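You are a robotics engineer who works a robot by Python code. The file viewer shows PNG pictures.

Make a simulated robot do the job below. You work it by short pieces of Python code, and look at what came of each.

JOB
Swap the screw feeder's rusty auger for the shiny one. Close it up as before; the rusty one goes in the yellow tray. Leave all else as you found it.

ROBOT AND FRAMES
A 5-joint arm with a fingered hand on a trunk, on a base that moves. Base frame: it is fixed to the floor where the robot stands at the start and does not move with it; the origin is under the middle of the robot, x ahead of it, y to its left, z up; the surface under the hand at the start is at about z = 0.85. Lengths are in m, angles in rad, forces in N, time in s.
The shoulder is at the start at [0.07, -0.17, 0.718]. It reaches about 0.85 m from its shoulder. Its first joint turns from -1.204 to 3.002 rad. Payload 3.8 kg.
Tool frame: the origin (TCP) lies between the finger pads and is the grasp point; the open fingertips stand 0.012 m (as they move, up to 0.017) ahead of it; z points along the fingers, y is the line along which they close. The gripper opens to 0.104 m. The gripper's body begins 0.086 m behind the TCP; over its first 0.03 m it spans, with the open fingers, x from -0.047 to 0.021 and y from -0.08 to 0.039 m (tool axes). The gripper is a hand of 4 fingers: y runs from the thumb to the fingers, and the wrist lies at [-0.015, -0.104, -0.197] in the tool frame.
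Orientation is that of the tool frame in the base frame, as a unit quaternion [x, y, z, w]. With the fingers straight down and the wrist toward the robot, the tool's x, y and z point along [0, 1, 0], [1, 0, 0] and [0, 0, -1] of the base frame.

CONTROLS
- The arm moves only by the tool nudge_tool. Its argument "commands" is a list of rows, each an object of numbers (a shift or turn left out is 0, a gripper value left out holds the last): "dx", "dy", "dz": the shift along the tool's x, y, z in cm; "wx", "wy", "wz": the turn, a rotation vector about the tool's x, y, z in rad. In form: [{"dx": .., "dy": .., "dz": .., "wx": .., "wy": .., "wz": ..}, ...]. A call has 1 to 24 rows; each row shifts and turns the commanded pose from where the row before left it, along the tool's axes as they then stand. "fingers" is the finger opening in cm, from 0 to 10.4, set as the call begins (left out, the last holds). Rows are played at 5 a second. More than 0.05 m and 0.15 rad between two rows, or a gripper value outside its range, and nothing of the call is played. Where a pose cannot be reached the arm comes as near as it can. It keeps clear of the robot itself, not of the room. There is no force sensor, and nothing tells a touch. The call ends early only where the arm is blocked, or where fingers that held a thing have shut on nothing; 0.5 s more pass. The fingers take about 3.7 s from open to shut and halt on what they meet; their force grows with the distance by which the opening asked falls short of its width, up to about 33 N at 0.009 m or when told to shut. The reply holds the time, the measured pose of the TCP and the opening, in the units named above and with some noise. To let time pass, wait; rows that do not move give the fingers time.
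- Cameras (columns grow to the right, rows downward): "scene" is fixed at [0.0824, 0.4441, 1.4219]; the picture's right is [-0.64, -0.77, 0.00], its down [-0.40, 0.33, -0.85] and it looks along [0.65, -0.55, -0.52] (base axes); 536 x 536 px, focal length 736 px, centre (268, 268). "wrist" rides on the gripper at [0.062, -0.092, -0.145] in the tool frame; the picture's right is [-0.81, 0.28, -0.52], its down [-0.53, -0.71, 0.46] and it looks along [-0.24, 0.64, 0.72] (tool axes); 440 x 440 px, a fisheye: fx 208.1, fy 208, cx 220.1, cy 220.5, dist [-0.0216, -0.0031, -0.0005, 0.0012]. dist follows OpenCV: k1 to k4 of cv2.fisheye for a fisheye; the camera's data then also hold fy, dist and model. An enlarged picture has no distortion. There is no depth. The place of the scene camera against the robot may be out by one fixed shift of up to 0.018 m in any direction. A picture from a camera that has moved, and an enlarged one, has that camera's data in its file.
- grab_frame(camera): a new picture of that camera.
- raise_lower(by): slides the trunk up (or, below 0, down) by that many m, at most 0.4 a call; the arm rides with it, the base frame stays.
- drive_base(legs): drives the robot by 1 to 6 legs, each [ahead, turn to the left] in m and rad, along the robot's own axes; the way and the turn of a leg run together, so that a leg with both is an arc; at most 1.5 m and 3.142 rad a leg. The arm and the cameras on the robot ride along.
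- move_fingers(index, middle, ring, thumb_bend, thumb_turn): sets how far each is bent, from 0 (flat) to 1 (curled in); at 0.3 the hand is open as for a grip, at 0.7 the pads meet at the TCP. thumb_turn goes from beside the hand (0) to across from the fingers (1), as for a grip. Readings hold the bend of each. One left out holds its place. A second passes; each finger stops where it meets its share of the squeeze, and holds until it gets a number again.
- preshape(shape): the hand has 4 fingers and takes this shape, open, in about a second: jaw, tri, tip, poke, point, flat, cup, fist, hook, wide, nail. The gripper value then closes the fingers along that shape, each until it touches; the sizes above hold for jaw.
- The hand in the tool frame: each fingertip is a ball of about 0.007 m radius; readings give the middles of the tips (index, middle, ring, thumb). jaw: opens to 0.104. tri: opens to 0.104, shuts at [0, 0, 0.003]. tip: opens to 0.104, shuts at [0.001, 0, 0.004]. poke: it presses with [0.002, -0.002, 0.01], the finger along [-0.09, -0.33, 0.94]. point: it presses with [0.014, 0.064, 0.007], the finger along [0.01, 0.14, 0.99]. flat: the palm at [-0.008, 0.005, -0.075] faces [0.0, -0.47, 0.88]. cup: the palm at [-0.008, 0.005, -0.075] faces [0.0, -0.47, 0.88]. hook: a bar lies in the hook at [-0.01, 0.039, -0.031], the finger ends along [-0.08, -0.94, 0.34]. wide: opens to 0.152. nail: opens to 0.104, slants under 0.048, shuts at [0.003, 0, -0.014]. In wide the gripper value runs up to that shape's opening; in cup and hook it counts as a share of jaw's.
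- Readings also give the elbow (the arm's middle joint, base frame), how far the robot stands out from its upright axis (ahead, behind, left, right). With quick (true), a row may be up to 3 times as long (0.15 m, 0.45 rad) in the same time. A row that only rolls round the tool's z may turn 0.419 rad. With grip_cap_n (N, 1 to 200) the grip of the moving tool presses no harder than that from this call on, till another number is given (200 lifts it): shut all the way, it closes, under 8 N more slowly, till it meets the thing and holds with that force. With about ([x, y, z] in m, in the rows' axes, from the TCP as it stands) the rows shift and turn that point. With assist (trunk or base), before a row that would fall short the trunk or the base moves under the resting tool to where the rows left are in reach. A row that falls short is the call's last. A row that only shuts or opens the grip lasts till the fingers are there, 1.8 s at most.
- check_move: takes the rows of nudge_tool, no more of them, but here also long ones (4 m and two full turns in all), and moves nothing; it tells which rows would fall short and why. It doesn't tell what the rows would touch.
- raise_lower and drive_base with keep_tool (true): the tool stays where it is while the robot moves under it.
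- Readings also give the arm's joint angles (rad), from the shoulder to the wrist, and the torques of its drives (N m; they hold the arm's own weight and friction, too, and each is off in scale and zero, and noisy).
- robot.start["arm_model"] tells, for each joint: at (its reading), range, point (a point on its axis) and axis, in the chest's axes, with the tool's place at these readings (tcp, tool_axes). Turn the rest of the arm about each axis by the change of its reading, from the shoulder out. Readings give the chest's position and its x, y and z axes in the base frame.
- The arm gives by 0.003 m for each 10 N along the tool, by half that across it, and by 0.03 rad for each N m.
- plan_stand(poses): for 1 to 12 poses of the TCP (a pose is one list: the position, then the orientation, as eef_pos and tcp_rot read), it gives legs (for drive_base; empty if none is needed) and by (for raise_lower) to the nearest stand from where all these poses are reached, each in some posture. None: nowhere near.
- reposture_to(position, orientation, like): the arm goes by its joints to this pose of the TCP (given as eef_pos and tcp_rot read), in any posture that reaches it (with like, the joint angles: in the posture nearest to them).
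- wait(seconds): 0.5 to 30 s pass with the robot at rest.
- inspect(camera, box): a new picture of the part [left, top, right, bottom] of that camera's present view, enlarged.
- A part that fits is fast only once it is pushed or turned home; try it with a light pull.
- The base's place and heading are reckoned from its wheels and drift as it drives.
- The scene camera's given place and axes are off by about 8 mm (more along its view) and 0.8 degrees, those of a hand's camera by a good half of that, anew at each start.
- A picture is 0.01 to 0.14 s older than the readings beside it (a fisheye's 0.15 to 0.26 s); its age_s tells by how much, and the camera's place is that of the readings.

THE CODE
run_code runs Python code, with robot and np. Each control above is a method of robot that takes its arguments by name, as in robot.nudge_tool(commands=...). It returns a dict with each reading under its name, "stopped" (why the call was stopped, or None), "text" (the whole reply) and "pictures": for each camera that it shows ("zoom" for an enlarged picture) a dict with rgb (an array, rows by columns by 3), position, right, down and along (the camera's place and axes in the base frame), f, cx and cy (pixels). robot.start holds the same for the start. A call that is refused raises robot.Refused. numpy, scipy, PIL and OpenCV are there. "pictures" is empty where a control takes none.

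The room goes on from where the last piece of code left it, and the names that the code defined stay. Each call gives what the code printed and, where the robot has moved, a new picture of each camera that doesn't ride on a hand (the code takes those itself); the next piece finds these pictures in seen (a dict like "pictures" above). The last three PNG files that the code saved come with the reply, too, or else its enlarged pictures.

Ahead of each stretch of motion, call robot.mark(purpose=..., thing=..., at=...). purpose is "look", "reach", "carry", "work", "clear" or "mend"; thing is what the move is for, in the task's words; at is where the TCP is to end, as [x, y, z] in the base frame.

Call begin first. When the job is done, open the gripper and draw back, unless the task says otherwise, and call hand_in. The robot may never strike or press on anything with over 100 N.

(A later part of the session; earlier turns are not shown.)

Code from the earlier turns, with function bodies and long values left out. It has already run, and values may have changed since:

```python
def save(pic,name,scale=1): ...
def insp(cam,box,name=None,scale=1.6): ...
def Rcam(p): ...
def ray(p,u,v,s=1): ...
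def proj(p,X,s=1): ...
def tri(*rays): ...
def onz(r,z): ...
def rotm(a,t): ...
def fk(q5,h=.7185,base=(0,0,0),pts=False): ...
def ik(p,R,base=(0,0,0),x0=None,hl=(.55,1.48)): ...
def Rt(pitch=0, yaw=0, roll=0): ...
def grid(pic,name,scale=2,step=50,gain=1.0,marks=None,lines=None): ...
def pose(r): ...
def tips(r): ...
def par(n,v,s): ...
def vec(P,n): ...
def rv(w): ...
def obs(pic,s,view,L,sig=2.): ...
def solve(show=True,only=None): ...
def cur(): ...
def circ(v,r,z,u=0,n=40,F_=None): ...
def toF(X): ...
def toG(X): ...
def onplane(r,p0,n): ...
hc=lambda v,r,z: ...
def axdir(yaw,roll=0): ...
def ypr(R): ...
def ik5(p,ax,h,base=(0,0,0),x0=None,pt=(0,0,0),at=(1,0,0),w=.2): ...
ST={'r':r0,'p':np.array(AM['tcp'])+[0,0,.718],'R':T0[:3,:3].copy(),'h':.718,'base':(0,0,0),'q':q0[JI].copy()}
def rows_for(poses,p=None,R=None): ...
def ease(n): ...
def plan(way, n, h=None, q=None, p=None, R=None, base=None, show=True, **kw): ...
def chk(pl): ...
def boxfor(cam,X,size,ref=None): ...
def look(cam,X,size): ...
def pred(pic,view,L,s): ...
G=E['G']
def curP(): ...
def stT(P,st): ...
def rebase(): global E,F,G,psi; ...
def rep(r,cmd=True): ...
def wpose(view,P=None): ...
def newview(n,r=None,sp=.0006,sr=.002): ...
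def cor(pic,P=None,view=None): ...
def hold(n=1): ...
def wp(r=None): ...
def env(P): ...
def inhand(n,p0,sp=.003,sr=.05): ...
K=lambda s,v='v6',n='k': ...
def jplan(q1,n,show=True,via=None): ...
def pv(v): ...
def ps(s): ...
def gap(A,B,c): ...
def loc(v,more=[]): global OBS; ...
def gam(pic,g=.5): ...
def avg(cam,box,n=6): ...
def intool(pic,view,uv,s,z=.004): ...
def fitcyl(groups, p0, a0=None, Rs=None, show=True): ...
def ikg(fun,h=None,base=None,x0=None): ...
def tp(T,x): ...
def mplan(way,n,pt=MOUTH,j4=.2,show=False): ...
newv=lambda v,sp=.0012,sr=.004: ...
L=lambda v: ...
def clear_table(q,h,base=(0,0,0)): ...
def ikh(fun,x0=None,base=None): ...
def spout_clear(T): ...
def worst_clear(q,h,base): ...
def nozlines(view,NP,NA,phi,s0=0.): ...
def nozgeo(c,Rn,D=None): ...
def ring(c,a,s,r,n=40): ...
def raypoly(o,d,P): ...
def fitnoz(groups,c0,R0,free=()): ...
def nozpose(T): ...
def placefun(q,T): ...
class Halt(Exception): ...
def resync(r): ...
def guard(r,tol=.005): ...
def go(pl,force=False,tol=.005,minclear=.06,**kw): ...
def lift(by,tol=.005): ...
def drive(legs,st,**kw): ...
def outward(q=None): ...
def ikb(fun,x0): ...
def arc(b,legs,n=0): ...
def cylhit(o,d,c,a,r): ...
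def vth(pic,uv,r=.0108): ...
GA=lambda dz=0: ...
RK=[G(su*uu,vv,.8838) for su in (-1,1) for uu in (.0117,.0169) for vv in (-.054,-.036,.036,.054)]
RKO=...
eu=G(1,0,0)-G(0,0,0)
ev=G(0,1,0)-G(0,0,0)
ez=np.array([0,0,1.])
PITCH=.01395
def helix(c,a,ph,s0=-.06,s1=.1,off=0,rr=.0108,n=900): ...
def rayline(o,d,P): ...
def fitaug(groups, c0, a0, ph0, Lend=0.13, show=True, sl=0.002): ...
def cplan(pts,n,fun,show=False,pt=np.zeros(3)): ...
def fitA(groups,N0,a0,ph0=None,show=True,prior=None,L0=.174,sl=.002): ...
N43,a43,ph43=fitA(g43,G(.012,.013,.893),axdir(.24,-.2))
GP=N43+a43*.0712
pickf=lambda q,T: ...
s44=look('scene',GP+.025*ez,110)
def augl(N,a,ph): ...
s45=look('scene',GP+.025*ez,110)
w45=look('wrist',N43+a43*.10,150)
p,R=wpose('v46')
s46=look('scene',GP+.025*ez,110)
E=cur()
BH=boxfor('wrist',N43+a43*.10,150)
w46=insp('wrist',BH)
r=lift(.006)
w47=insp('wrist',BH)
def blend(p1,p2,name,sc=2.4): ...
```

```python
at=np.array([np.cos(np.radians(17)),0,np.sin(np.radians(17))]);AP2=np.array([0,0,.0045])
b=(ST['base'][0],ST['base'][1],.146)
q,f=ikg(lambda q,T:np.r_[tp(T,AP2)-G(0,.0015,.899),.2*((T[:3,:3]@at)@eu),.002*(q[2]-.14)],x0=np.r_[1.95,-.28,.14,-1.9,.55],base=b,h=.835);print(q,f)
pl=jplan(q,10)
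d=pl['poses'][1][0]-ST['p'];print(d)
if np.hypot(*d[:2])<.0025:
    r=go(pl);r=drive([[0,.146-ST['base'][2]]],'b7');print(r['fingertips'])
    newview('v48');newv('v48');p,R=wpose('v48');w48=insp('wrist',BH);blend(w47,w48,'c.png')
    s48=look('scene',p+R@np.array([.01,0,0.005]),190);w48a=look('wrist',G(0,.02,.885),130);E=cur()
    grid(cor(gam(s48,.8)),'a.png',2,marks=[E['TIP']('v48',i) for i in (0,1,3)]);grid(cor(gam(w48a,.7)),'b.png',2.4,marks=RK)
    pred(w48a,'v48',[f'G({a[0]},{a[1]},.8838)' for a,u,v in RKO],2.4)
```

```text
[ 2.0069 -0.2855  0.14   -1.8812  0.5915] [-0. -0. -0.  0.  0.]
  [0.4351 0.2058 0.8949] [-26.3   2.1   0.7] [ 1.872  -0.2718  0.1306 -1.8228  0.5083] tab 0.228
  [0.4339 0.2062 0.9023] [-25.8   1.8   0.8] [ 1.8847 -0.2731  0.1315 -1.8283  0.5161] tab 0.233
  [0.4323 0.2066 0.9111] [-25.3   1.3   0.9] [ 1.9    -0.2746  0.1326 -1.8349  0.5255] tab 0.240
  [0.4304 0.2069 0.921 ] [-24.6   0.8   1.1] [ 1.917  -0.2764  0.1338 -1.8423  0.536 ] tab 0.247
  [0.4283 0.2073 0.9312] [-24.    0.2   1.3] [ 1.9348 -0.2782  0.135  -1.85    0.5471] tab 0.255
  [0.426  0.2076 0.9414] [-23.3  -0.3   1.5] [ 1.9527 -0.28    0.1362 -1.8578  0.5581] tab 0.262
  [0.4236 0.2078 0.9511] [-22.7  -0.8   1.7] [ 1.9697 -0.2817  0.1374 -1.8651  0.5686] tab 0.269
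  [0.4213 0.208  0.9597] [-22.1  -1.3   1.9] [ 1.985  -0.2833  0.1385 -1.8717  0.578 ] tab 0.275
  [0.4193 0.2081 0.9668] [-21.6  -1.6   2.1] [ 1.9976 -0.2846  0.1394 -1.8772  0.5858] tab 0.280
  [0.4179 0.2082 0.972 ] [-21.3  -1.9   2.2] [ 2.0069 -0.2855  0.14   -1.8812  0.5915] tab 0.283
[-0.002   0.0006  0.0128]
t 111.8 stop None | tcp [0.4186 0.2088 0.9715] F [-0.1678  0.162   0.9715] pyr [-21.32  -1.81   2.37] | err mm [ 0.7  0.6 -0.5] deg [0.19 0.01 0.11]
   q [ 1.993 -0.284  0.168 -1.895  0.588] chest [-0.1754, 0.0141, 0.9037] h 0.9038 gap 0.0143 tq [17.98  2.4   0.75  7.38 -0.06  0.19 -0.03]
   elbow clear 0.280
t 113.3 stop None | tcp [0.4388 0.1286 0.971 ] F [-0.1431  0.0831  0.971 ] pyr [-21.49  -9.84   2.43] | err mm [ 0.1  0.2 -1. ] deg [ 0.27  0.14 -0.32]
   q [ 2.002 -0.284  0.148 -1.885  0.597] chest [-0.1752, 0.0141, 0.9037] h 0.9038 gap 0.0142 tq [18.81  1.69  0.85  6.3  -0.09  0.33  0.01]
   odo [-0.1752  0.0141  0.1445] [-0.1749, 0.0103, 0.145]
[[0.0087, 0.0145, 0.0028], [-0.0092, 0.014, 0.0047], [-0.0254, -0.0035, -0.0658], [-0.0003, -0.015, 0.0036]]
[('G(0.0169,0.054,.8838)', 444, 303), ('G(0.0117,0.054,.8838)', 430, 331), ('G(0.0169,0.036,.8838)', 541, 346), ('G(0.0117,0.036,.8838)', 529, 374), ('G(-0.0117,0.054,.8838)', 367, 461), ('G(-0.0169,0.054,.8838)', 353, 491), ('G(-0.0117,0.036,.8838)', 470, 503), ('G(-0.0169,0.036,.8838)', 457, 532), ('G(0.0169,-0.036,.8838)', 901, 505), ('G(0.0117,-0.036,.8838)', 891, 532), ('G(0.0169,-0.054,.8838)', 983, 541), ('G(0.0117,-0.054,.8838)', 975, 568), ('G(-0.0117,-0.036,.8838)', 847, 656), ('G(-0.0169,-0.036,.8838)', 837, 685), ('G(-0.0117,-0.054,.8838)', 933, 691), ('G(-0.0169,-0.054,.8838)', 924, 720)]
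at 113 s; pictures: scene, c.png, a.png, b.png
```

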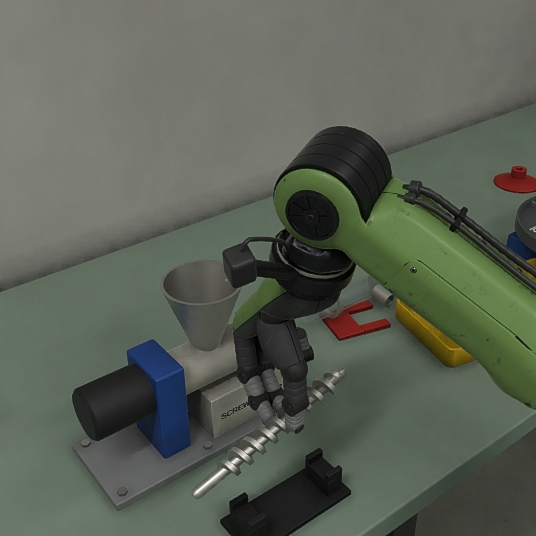

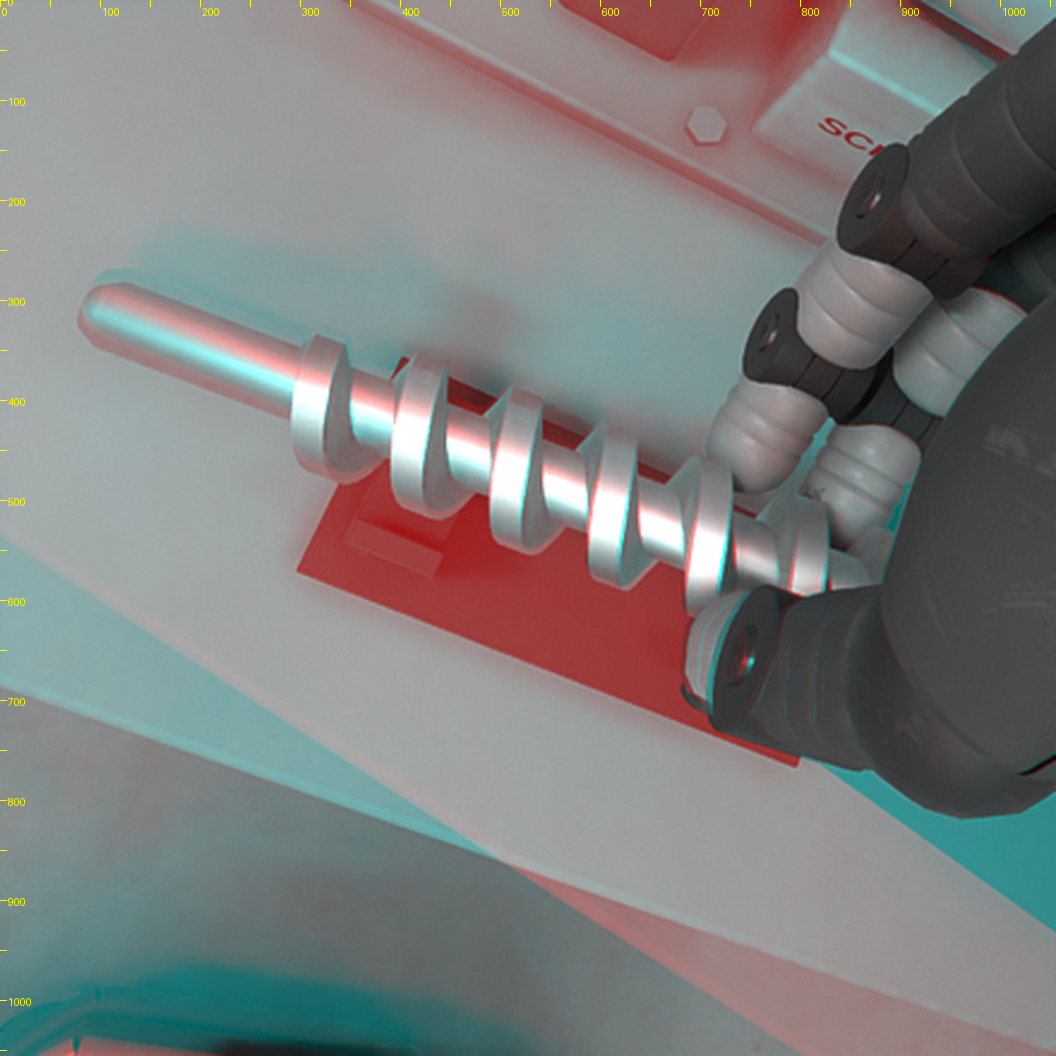

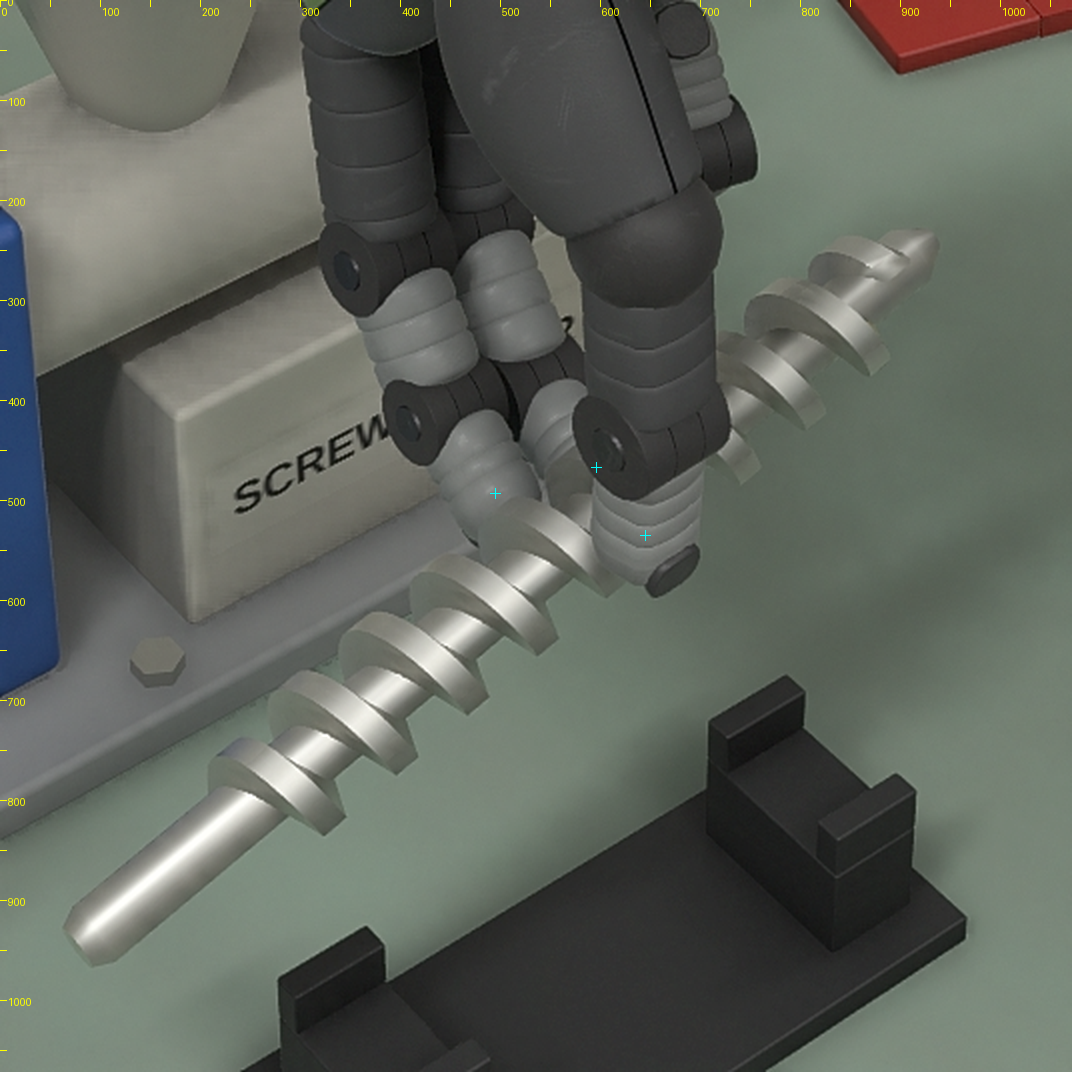

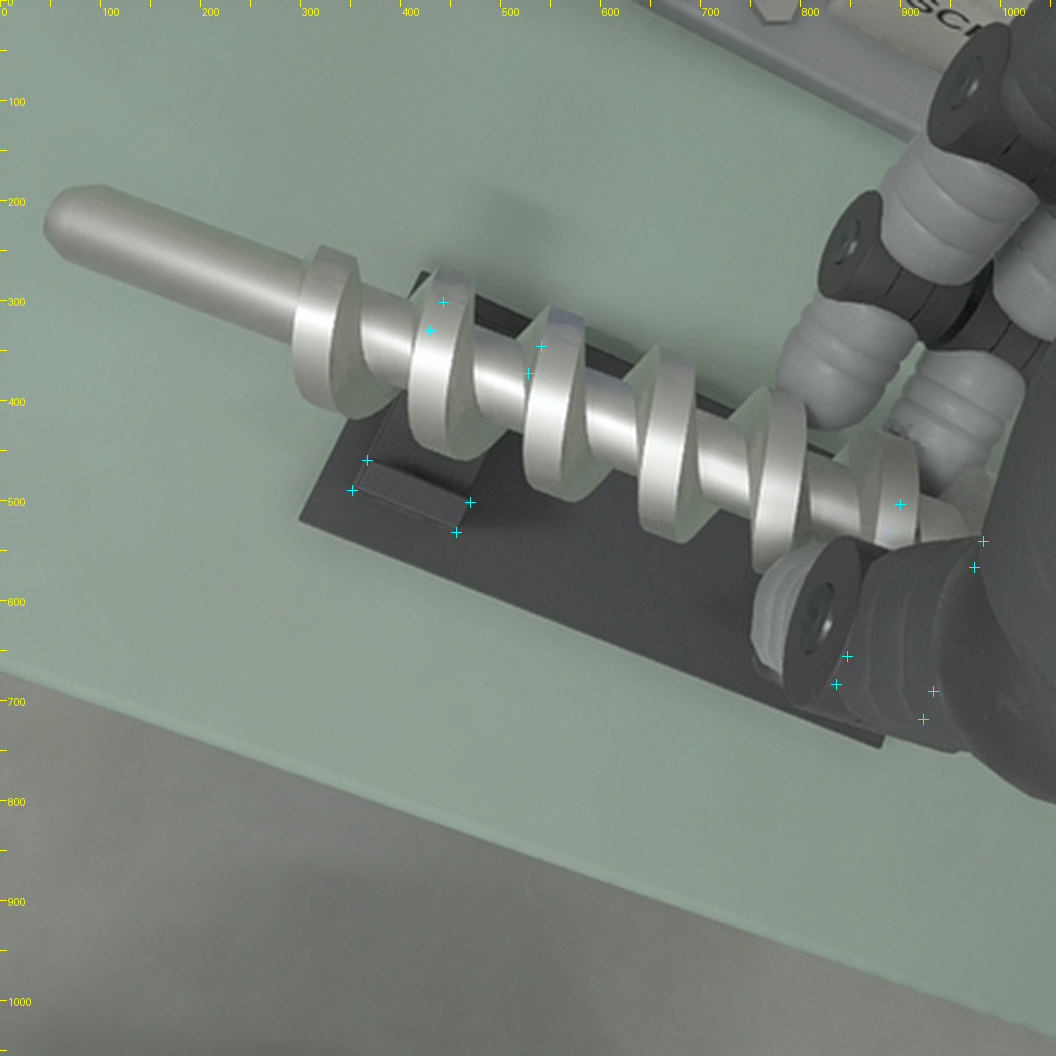

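```python
obs(w48a,2.4,'v48',[('G(-0.0117,0.054,.8838)',368,459),('G(-0.0169,0.054,.8838)',354,489),('G(-0.0117,0.036,.8838)',470,501),('G(-0.0169,0.036,.8838)',457,530)],4)
obs(s48,2,'v48',[('TIP("v48",0)',492,493),('TIP("v48",3)',646,531)],4)
loc('v48');p,R=wpose('v48')
g48=[(w48a,'v48',2.4,dict(end=[(43,222)],s=[(150,201),(280,252),(110,275),(260,332)],f=[(340,251),(460,268),(568,311),(680,351),(320,407),(440,452),(550,495),(660,535)],hf=[(330,340),(446,385),(560,425),(673,465),(787,490)],hr=[(293,345),(409,390),(524,435),(639,475),(753,500)])),
 (s48,'v48',2,dict(nose=[(931,231),(939,246)],end=[(64,930),(88,962)],s=[(130,865),(200,809),(170,915),(260,841)],f=[(222,753),(285,682),(355,625),(425,568),(760,294),(335,825),(407,765),(478,706),(548,647),(750,476),(816,421),(880,366)],hr=[(287,785),(358,724),(429,664),(499,605),(567,550),(768,380),(833,324)]))]
N48,a48,ph48=fitA(g48,p+R@(AP2-at*.072),R@at)
for t in (.018,.032,.072,.116,.13,.174): print(t,toG(N48+a48*t),R.T@(N48+a48*t-p))
print(R.T@a48)
```

```text
b7x=-0.0041±0.0012; b7y=0.0025±0.0020; b7t=0.0015±0.0031
rms 0.3072107764349984
true tcp F [-0.1432  0.0832  0.9716] [-21.5608  -9.7361   2.3883] cmd F [-0.1433  0.083   0.972 ] [-21.3057  -9.4685   2.1845]
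nose [0.4343 0.0593 0.9855] F [-0.1438  0.0137  0.9855] G [ 0.0018 -0.0676  0.9855] yaw,roll [ -2.15 -15.13] ph 1.00 L 0.1735 cost 40.2 [ 0.7  0.3  0.1 -0.4 -0.3 -3.1  0.1 -0.2  0.1 -0.3 -0.3 -0.1 -0.2  0.1  0.1  0.   0.2  0.6  0.4  0.2  0.1  0.   0.3  0.   0.2  0.3  0.1 -0.8 -1.   0.   0.2
 -2.6 -0.4 -0.5 -0.5 -0.8 -0.4 -0.3 -0.2 -0.1 -0.2 -0.1 -0.2  0.9  0.7  0.6  0.5  0.   0.1  0.1 -0.1]
0.018 [ 0.0015 -0.0502  0.9808] [-0.0515  0.0004 -0.0124]
0.032 [ 0.0012 -0.0367  0.9771] [-0.0383  0.0003 -0.0078]
0.072 [0.0005 0.0019 0.9667] [-0.0005  0.      0.0052]
0.116 [-0.0003  0.0444  0.9552] [ 0.0411 -0.0004  0.0196]
0.13 [-0.0005  0.0579  0.9515] [ 0.0543 -0.0005  0.0242]
0.174 [-0.0013  0.1004  0.94  ] [ 0.0959 -0.0008  0.0385]
[ 0.9452 -0.008   0.3265]
at 113 s; pictures: none, as the robot has not moved
```

```python
robot.mark(purpose='mend',thing='shiny auger',at=[float(x) for x in ST['p']-.072*ez])
r=lift(-.072);print(r['fingertips'])
newview('v49');newv('v49');p,R=wpose('v49');w49=insp('wrist',BH);blend(w48,w49,'c.png')
s49=look('scene',G(0,0,.895),160);w49a=look('wrist',G(0,.03,.885),150);E=cur()
grid(cor(gam(s49,.8)),'a.png',2,marks=[E['TIP']('v49',i) for i in (0,1,3)]);grid(cor(gam(w49a,.7)),'b.png',2.4,marks=RK)
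```

```text
t 114.7 stop None | tcp [0.4374 0.129  0.9013] F [-0.1446  0.0834  0.9013] pyr [-21.47  -9.71   2.44] | err mm [-1.3  0.4  1.3] deg [ 0.28  0.12 -0.23]
   q [ 2.    -0.284  0.152 -1.887  0.595] chest [-0.1755, 0.0163, 0.8321] h 0.8318 gap 0.0141 tq [17.59  2.16  0.94  6.64 -0.06  0.28 -0.01]
[[0.0087, 0.0145, 0.0028], [-0.0079, 0.0151, 0.0051], [-0.0254, -0.0035, -0.0658], [-0.0004, -0.0143, 0.0027]]
at 115 s; pictures: scene, c.png, a.png, b.png
```

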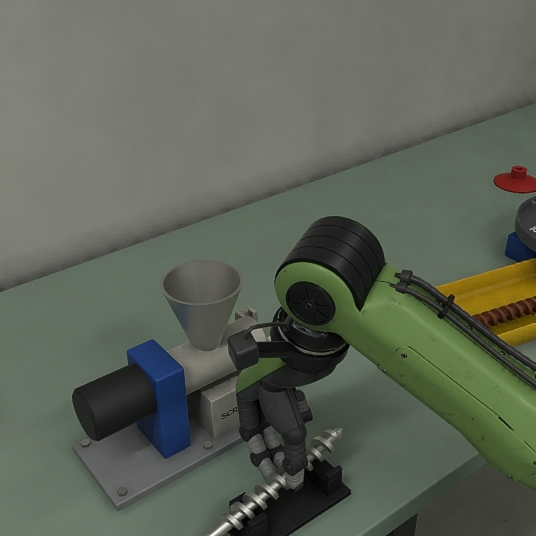

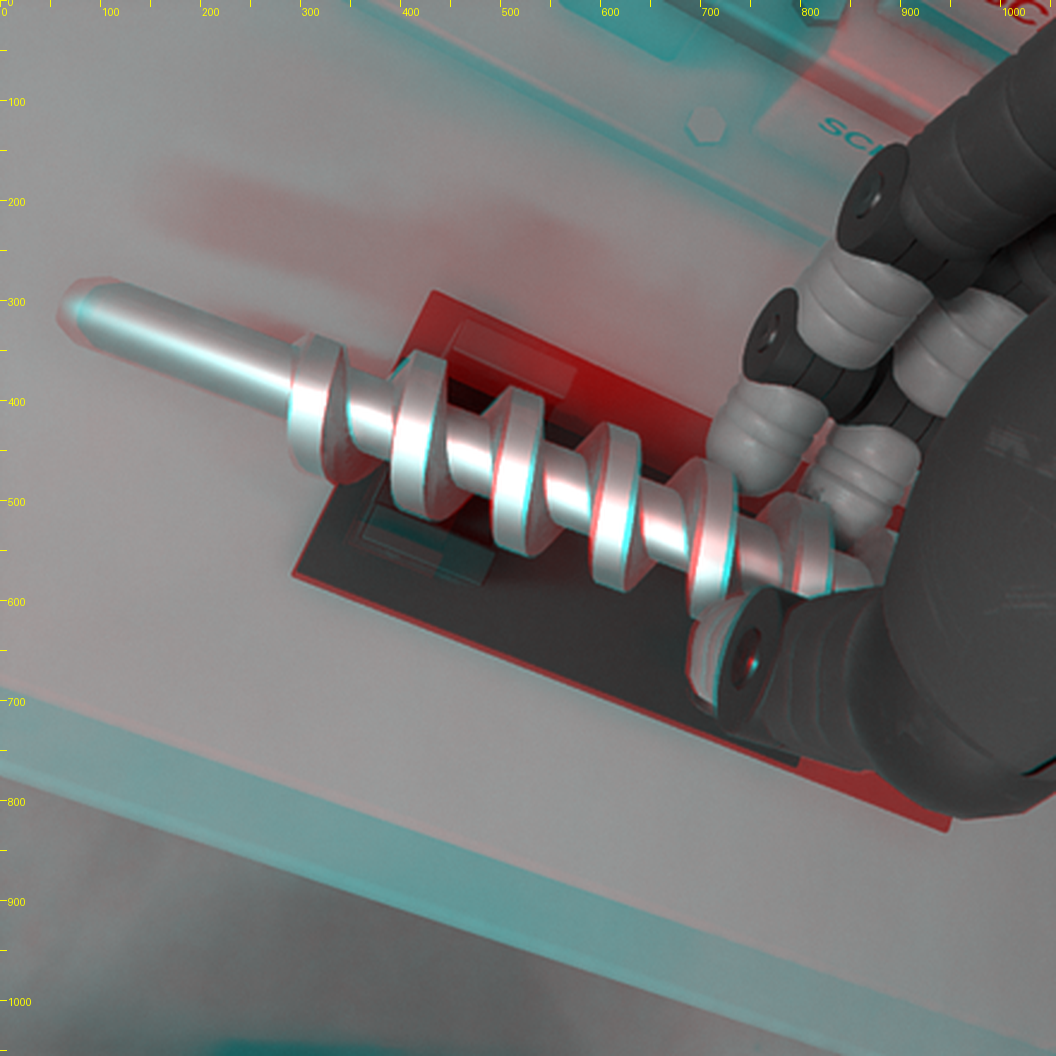

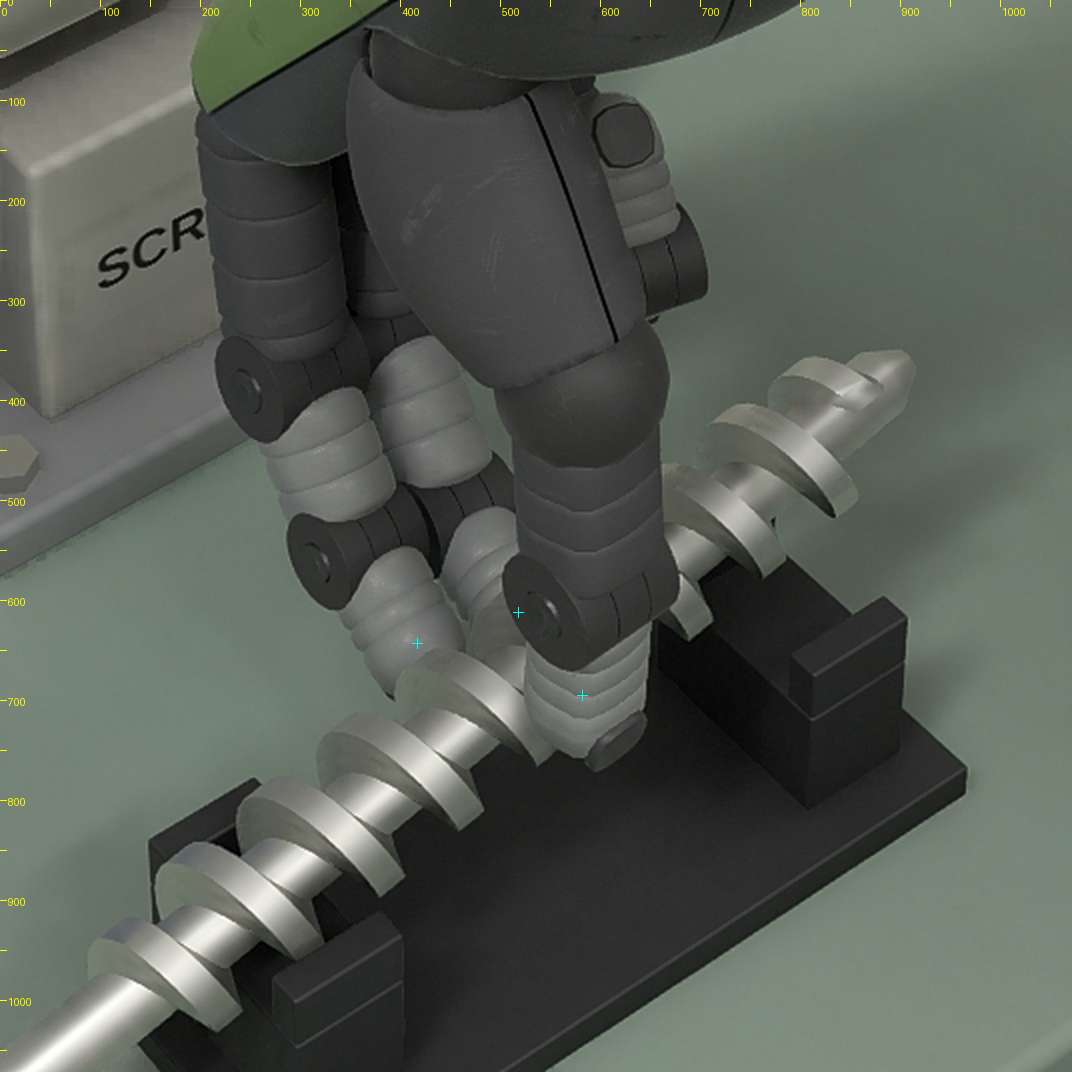

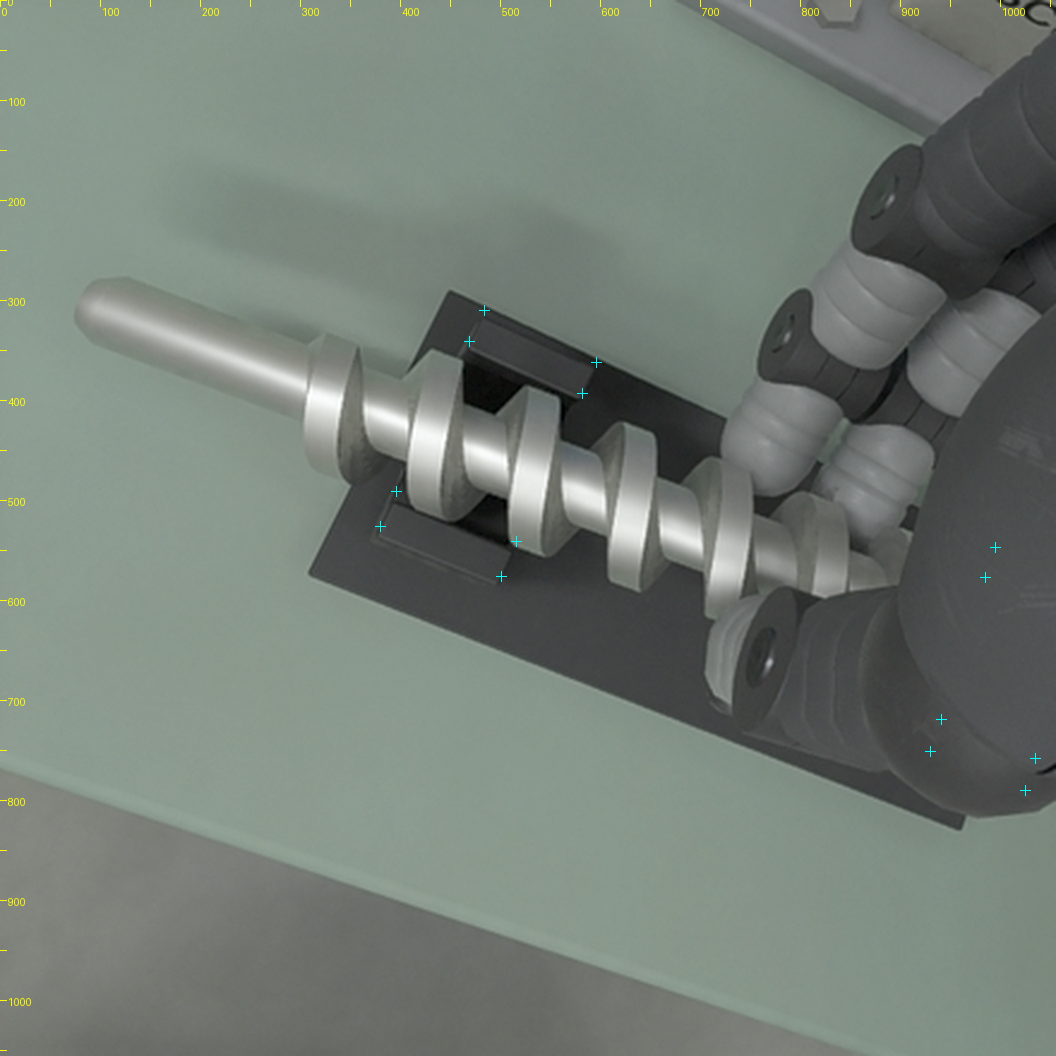

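```python
r=lift(-.0062);print(r['fingertips'])
s50=look('scene',G(0,0,.895),160);grid(gam(s50,.8),'c.png',2)
r=go(hold(1),fingers=3.2);print(r['fingertips'])
newview('v51');newv('v51');p,R=wpose('v51')
s51=look('scene',G(0,-.01,.89),130);w51=look('wrist',G(0,.03,.885),150);E=cur()
grid(cor(gam(s51,.8)),'a.png',2,marks=[E['TIP']('v51',i) for i in (0,1,3)]);grid(cor(gam(w51,.7)),'b.png',2.4,marks=RK)
pred(s51,'v51',[f'TIP("v51",{i})' for i in (0,1,3)],2);pred(w51,'v51',[f'G({a[0]},{a[1]},.8838)' for a,u,v in RKO[:8]],2.4)
```

```text
t 115.4 stop None | tcp [0.4391 0.1298 0.8943] F [-0.1429  0.0843  0.8943] pyr [-21.4   -9.72   2.53] | err mm [0.4 1.2 0.5] deg [ 0.36  0.04 -0.25]
   q [ 1.993 -0.284  0.164 -1.892  0.595] chest [-0.1761, 0.0145, 0.8279] h 0.8256 gap 0.0141 tq [17.12  2.56  0.93  6.69 -0.09  0.03 -0.1 ]
[[0.0083, 0.0123, 0.0034], [-0.0094, 0.0144, 0.0048], [-0.0254, -0.0035, -0.0658], [-0.0016, -0.0161, 0.0029]]
t 116.7 stop None | tcp [0.438  0.1284 0.893 ] F [-0.1439  0.0828  0.893 ] pyr [-21.37  -9.66   2.21] | err mm [-0.7 -0.2 -0.8] deg [ 0.04  0.06 -0.19]
   q [ 2.004 -0.284  0.141 -1.881  0.595] chest [-0.176, 0.0144, 0.8281] h 0.8256 gap 0.0319 tq [17.72  2.28  1.15  5.96 -0.04  0.12 -0.01]
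   elbow clear 0.210
[[0.0081, 0.0225, 0.0041], [-0.0075, 0.0243, 0.0035], [-0.0252, -0.0069, -0.0564], [0.0007, -0.0239, 0.0037]]
[('TIP("v51",0)', 298, 573), ('TIP("v51",1)', 404, 513), ('TIP("v51",3)', 566, 700)]
[('G(0.0169,0.054,.8838)', 478, 300), ('G(0.0117,0.054,.8838)', 462, 333), ('G(0.0169,0.036,.8838)', 595, 355), ('G(0.0117,0.036,.8838)', 581, 388), ('G(-0.0117,0.054,.8838)', 386, 491), ('G(-0.0169,0.054,.8838)', 368, 527), ('G(-0.0117,0.036,.8838)', 512, 543), ('G(-0.0169,0.036,.8838)', 495, 580)]
at 117 s; pictures: scene, c.png, a.png, b.png
```

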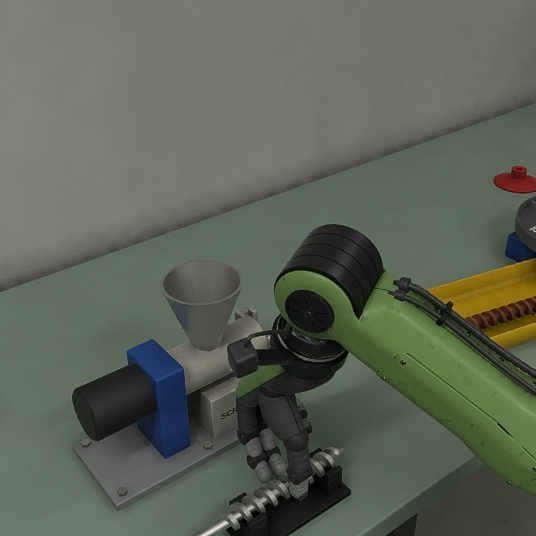

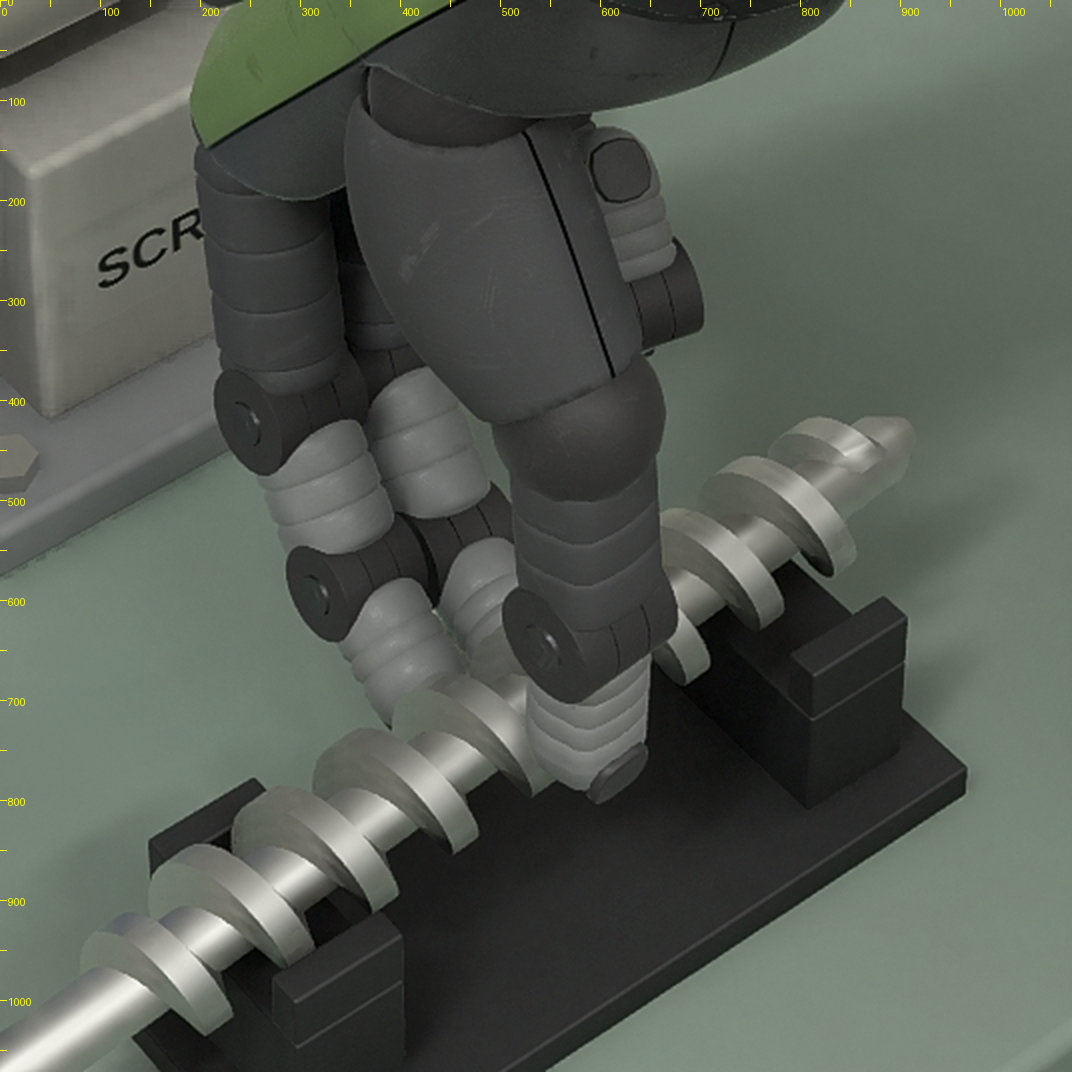

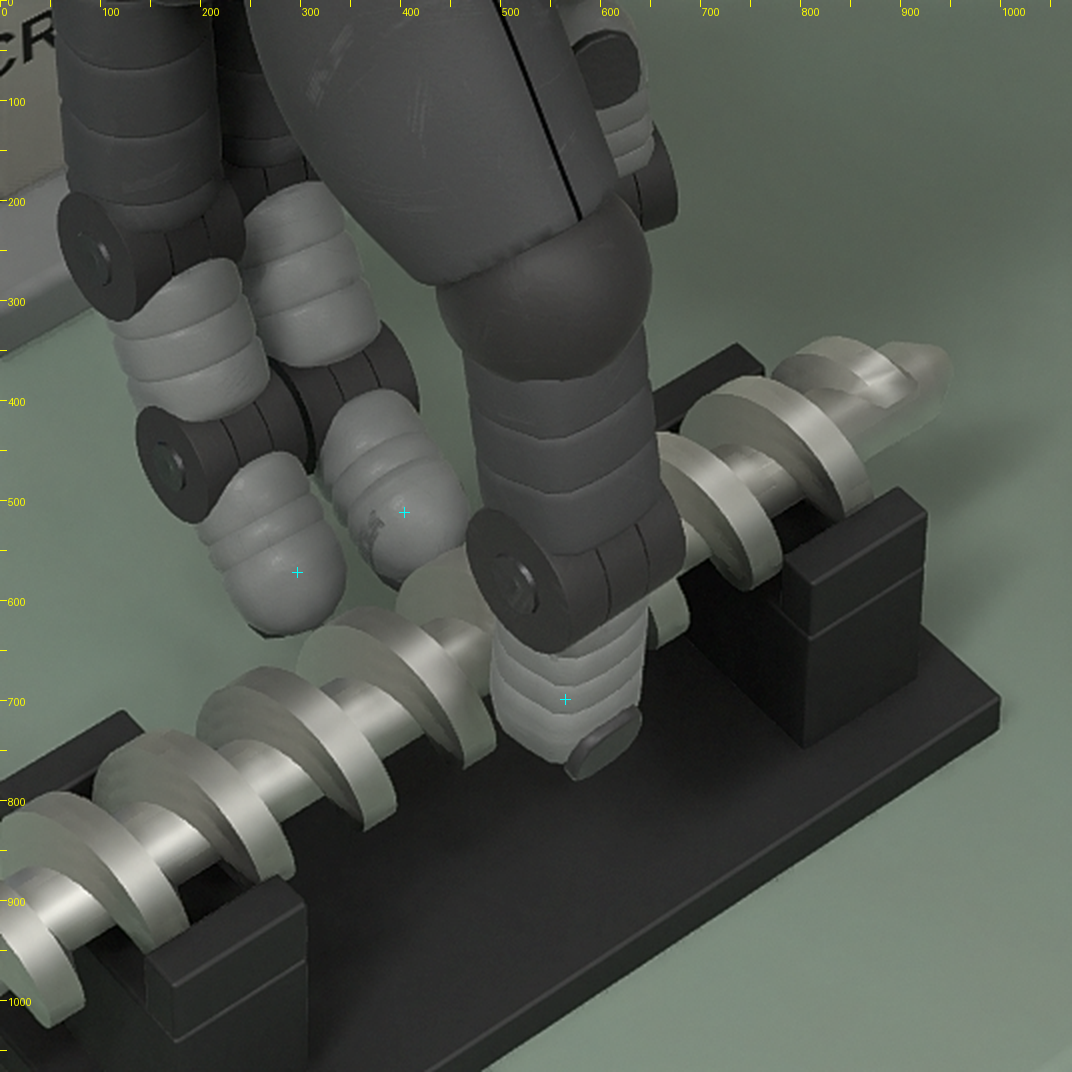

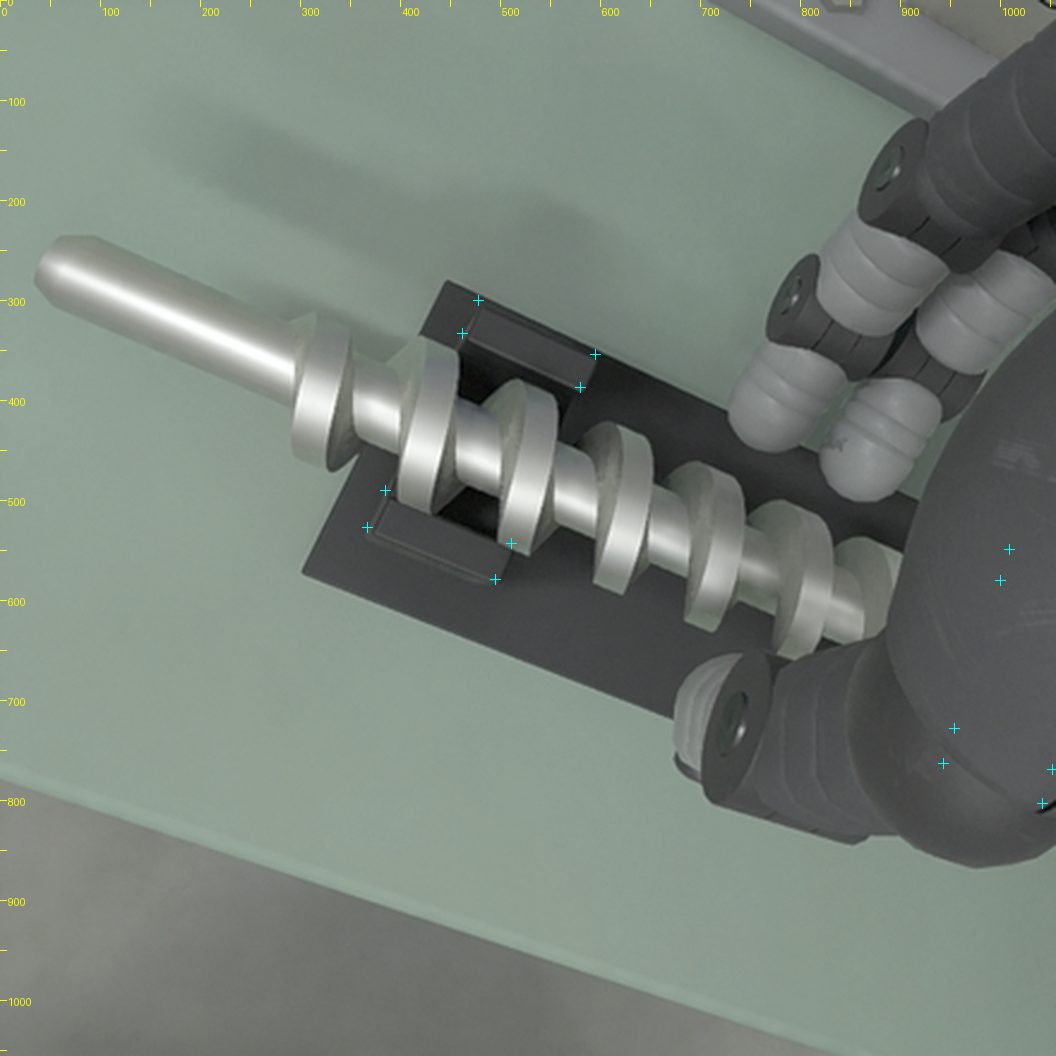

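```python
obs(s51,2,'v51',[('TIP("v51",0)',285,574),('TIP("v51",1)',410,520),('TIP("v51",3)',566,688)],6)
obs(w51,2.4,'v51',[(f'G({a[0]},{a[1]},.8838)',*uv) for (a,u,v),uv in zip(RKO[:8],[(478,304),(462,337),(596,359),(582,391),(387,494),(369,530),(512,546),(495,583)])],4)
loc('v51')
g51=[(w51,'v51',2.4,dict(end=[(35,282),(44,252)],s=[(130,251),(250,304),(100,324),(250,387)],hf=[(329,400),(432,440),(533,480),(632,520),(730,560)],hr=[(300,400),(403,440),(504,480),(604,520),(702,560)])),
 (s51,'v51',2,dict(nose=[(940,346),(952,368)],f=[(35,797),(140,735),(240,671),(340,610),(728,381),(68,1018),(382,820),(481,758),(672,641)],hr=[(115,872),(225,812),(327,749),(428,688),(715,510),(808,452)]))]
N51,a51,ph51=fitA(g51,G(0,-.069,.8858),ev,prior=lambda c,a:[(toG(c)[2]-.8858)/.0003,a[2]/.003])
for th in (-67,113):
    s_=(np.radians(th)-ph51)/2/np.pi*PITCH+PITCH/2+PITCH*np.arange(2,7);print(th,s_.round(4),(toG(N51)[1]+s_).round(4))
```

```text
b7x=-0.0041±0.0005; b7y=0.0024±0.0018; b7t=0.0016±0.0029
rms 0.5326432269107063
true tcp F [-0.1436  0.083   0.8931] [-21.4475  -9.6579   2.254 ] cmd F [-0.1433  0.083   0.8938] [-21.3057  -9.4631   2.1845]
nose [0.4309 0.0571 0.8857] F [-0.147   0.0113  0.8857] G [-0.0014 -0.0699  0.8857] yaw,roll [-3.19 -0.04] ph 0.48 L 0.1741 cost 12.0 [ 1.   0.4 -0.1 -0.1 -0.2 -0.3  0.4  0.2  0.5  0.5  0.   1.1  0.3  0.1  0.1  0.   0.   0.  -0.2 -0.3  0.1  0.2 -0.3 -0.1 -0.2 -0.2  0.1  0.1  0.2  0.1  0.1
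  0.2  0.1  0.  -0.1 -0.1]
-67 [0.0312 0.0452 0.0591 0.0731 0.087 ] [-0.0387 -0.0248 -0.0108  0.0031  0.0171]
113 [0.0382 0.0521 0.0661 0.08   0.094 ] [-0.0318 -0.0178 -0.0039  0.0101  0.024 ]
at 117 s; pictures: none, as the robot has not moved
```

```python
AP=np.array([0,0,.0032]);GP=G(-.0008,-.0102,.8858)
robot.mark(purpose='reach',thing='shiny auger',at=[float(x) for x in GP+.003*ez])
q,f=ikg(lambda q,T:np.r_[tp(T,AP)-GP,.2*(T[:3,1]@ev),.02*(T[:3,2]@ev+.015),.002*(q[2]-.14)]);print(q,f)
pl=jplan(q,5);r=go(pl)
newview('v52');newv('v52');p,R=wpose('v52')
s52=look('scene',G(0,-.01,.89),110);w52=look('wrist',G(0,.02,.885),150);E=cur()
grid(cor(gam(s52,.8)),'a.png',2,marks=[E['TIP']('v52',i) for i in (0,1,3)]);grid(cor(gam(w52,.7)),'b.png',2.4,marks=RK)
pred(s52,'v52',[f'TIP("v52",{i})' for i in (0,1,3)],2);pred(w52,'v52',[f'G({a[0]},{a[1]},.8838)' for a,u,v in RKO[:8]],2.4);print(R.T@(GP-p),R.T@ev)
```

```text
[ 2.0293 -0.2764  0.0764 -1.8613  0.4604] [-0.     -0.     -0.      0.      0.0001 -0.0001]
  [0.4383 0.1268 0.893 ] [-21.4  -8.5   1.8] [ 2.0103 -0.2841  0.1303 -1.8782  0.5716] tab 0.212
  [0.4377 0.1241 0.8919] [-21.6  -7.    1.2] [ 2.0153 -0.2821  0.1161 -1.8737  0.5422] tab 0.212
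  [0.4371 0.1212 0.8906] [-21.8  -5.4   0.5] [ 2.0209 -0.2799  0.1003 -1.8688  0.5097] tab 0.213
  [0.4365 0.1185 0.8895] [-22.   -4.   -0.1] [ 2.0259 -0.2778  0.086  -1.8643  0.4803] tab 0.213
  [0.4361 0.1167 0.8888] [-22.2  -3.   -0.5] [ 2.0293 -0.2764  0.0764 -1.8613  0.4604] tab 0.214
t 118.2 stop None | tcp [0.4355 0.1172 0.8891] F [-0.1458  0.0715  0.8891] pyr [-22.42  -3.22  -0.41] | err mm [-0.6  0.5  0.3] deg [ 0.07  0.23 -0.22]
   q [ 2.026 -0.276  0.077 -1.861  0.464] chest [-0.1758, 0.0144, 0.8281] h 0.8256 gap 0.0318 tq [17.5   1.42  0.76  6.22 -0.11  0.23 -0.05]
   elbow clear 0.212
[('TIP("v52",0)', 350, 555), ('TIP("v52",1)', 476, 472), ('TIP("v52",3)', 699, 668)]
[('G(0.0169,0.054,.8838)', 421, 252), ('G(0.0117,0.054,.8838)', 400, 284), ('G(0.0169,0.036,.8838)', 538, 326), ('G(0.0117,0.036,.8838)', 518, 358), ('G(-0.0117,0.054,.8838)', 298, 436), ('G(-0.0169,0.054,.8838)', 274, 472), ('G(-0.0117,0.036,.8838)', 424, 510), ('G(-0.0169,0.036,.8838)', 402, 545)]
[-0.0005  0.0007  0.0033] [ 1.     -0.0031 -0.0064]
at 118 s; pictures: scene, a.png, b.png
```

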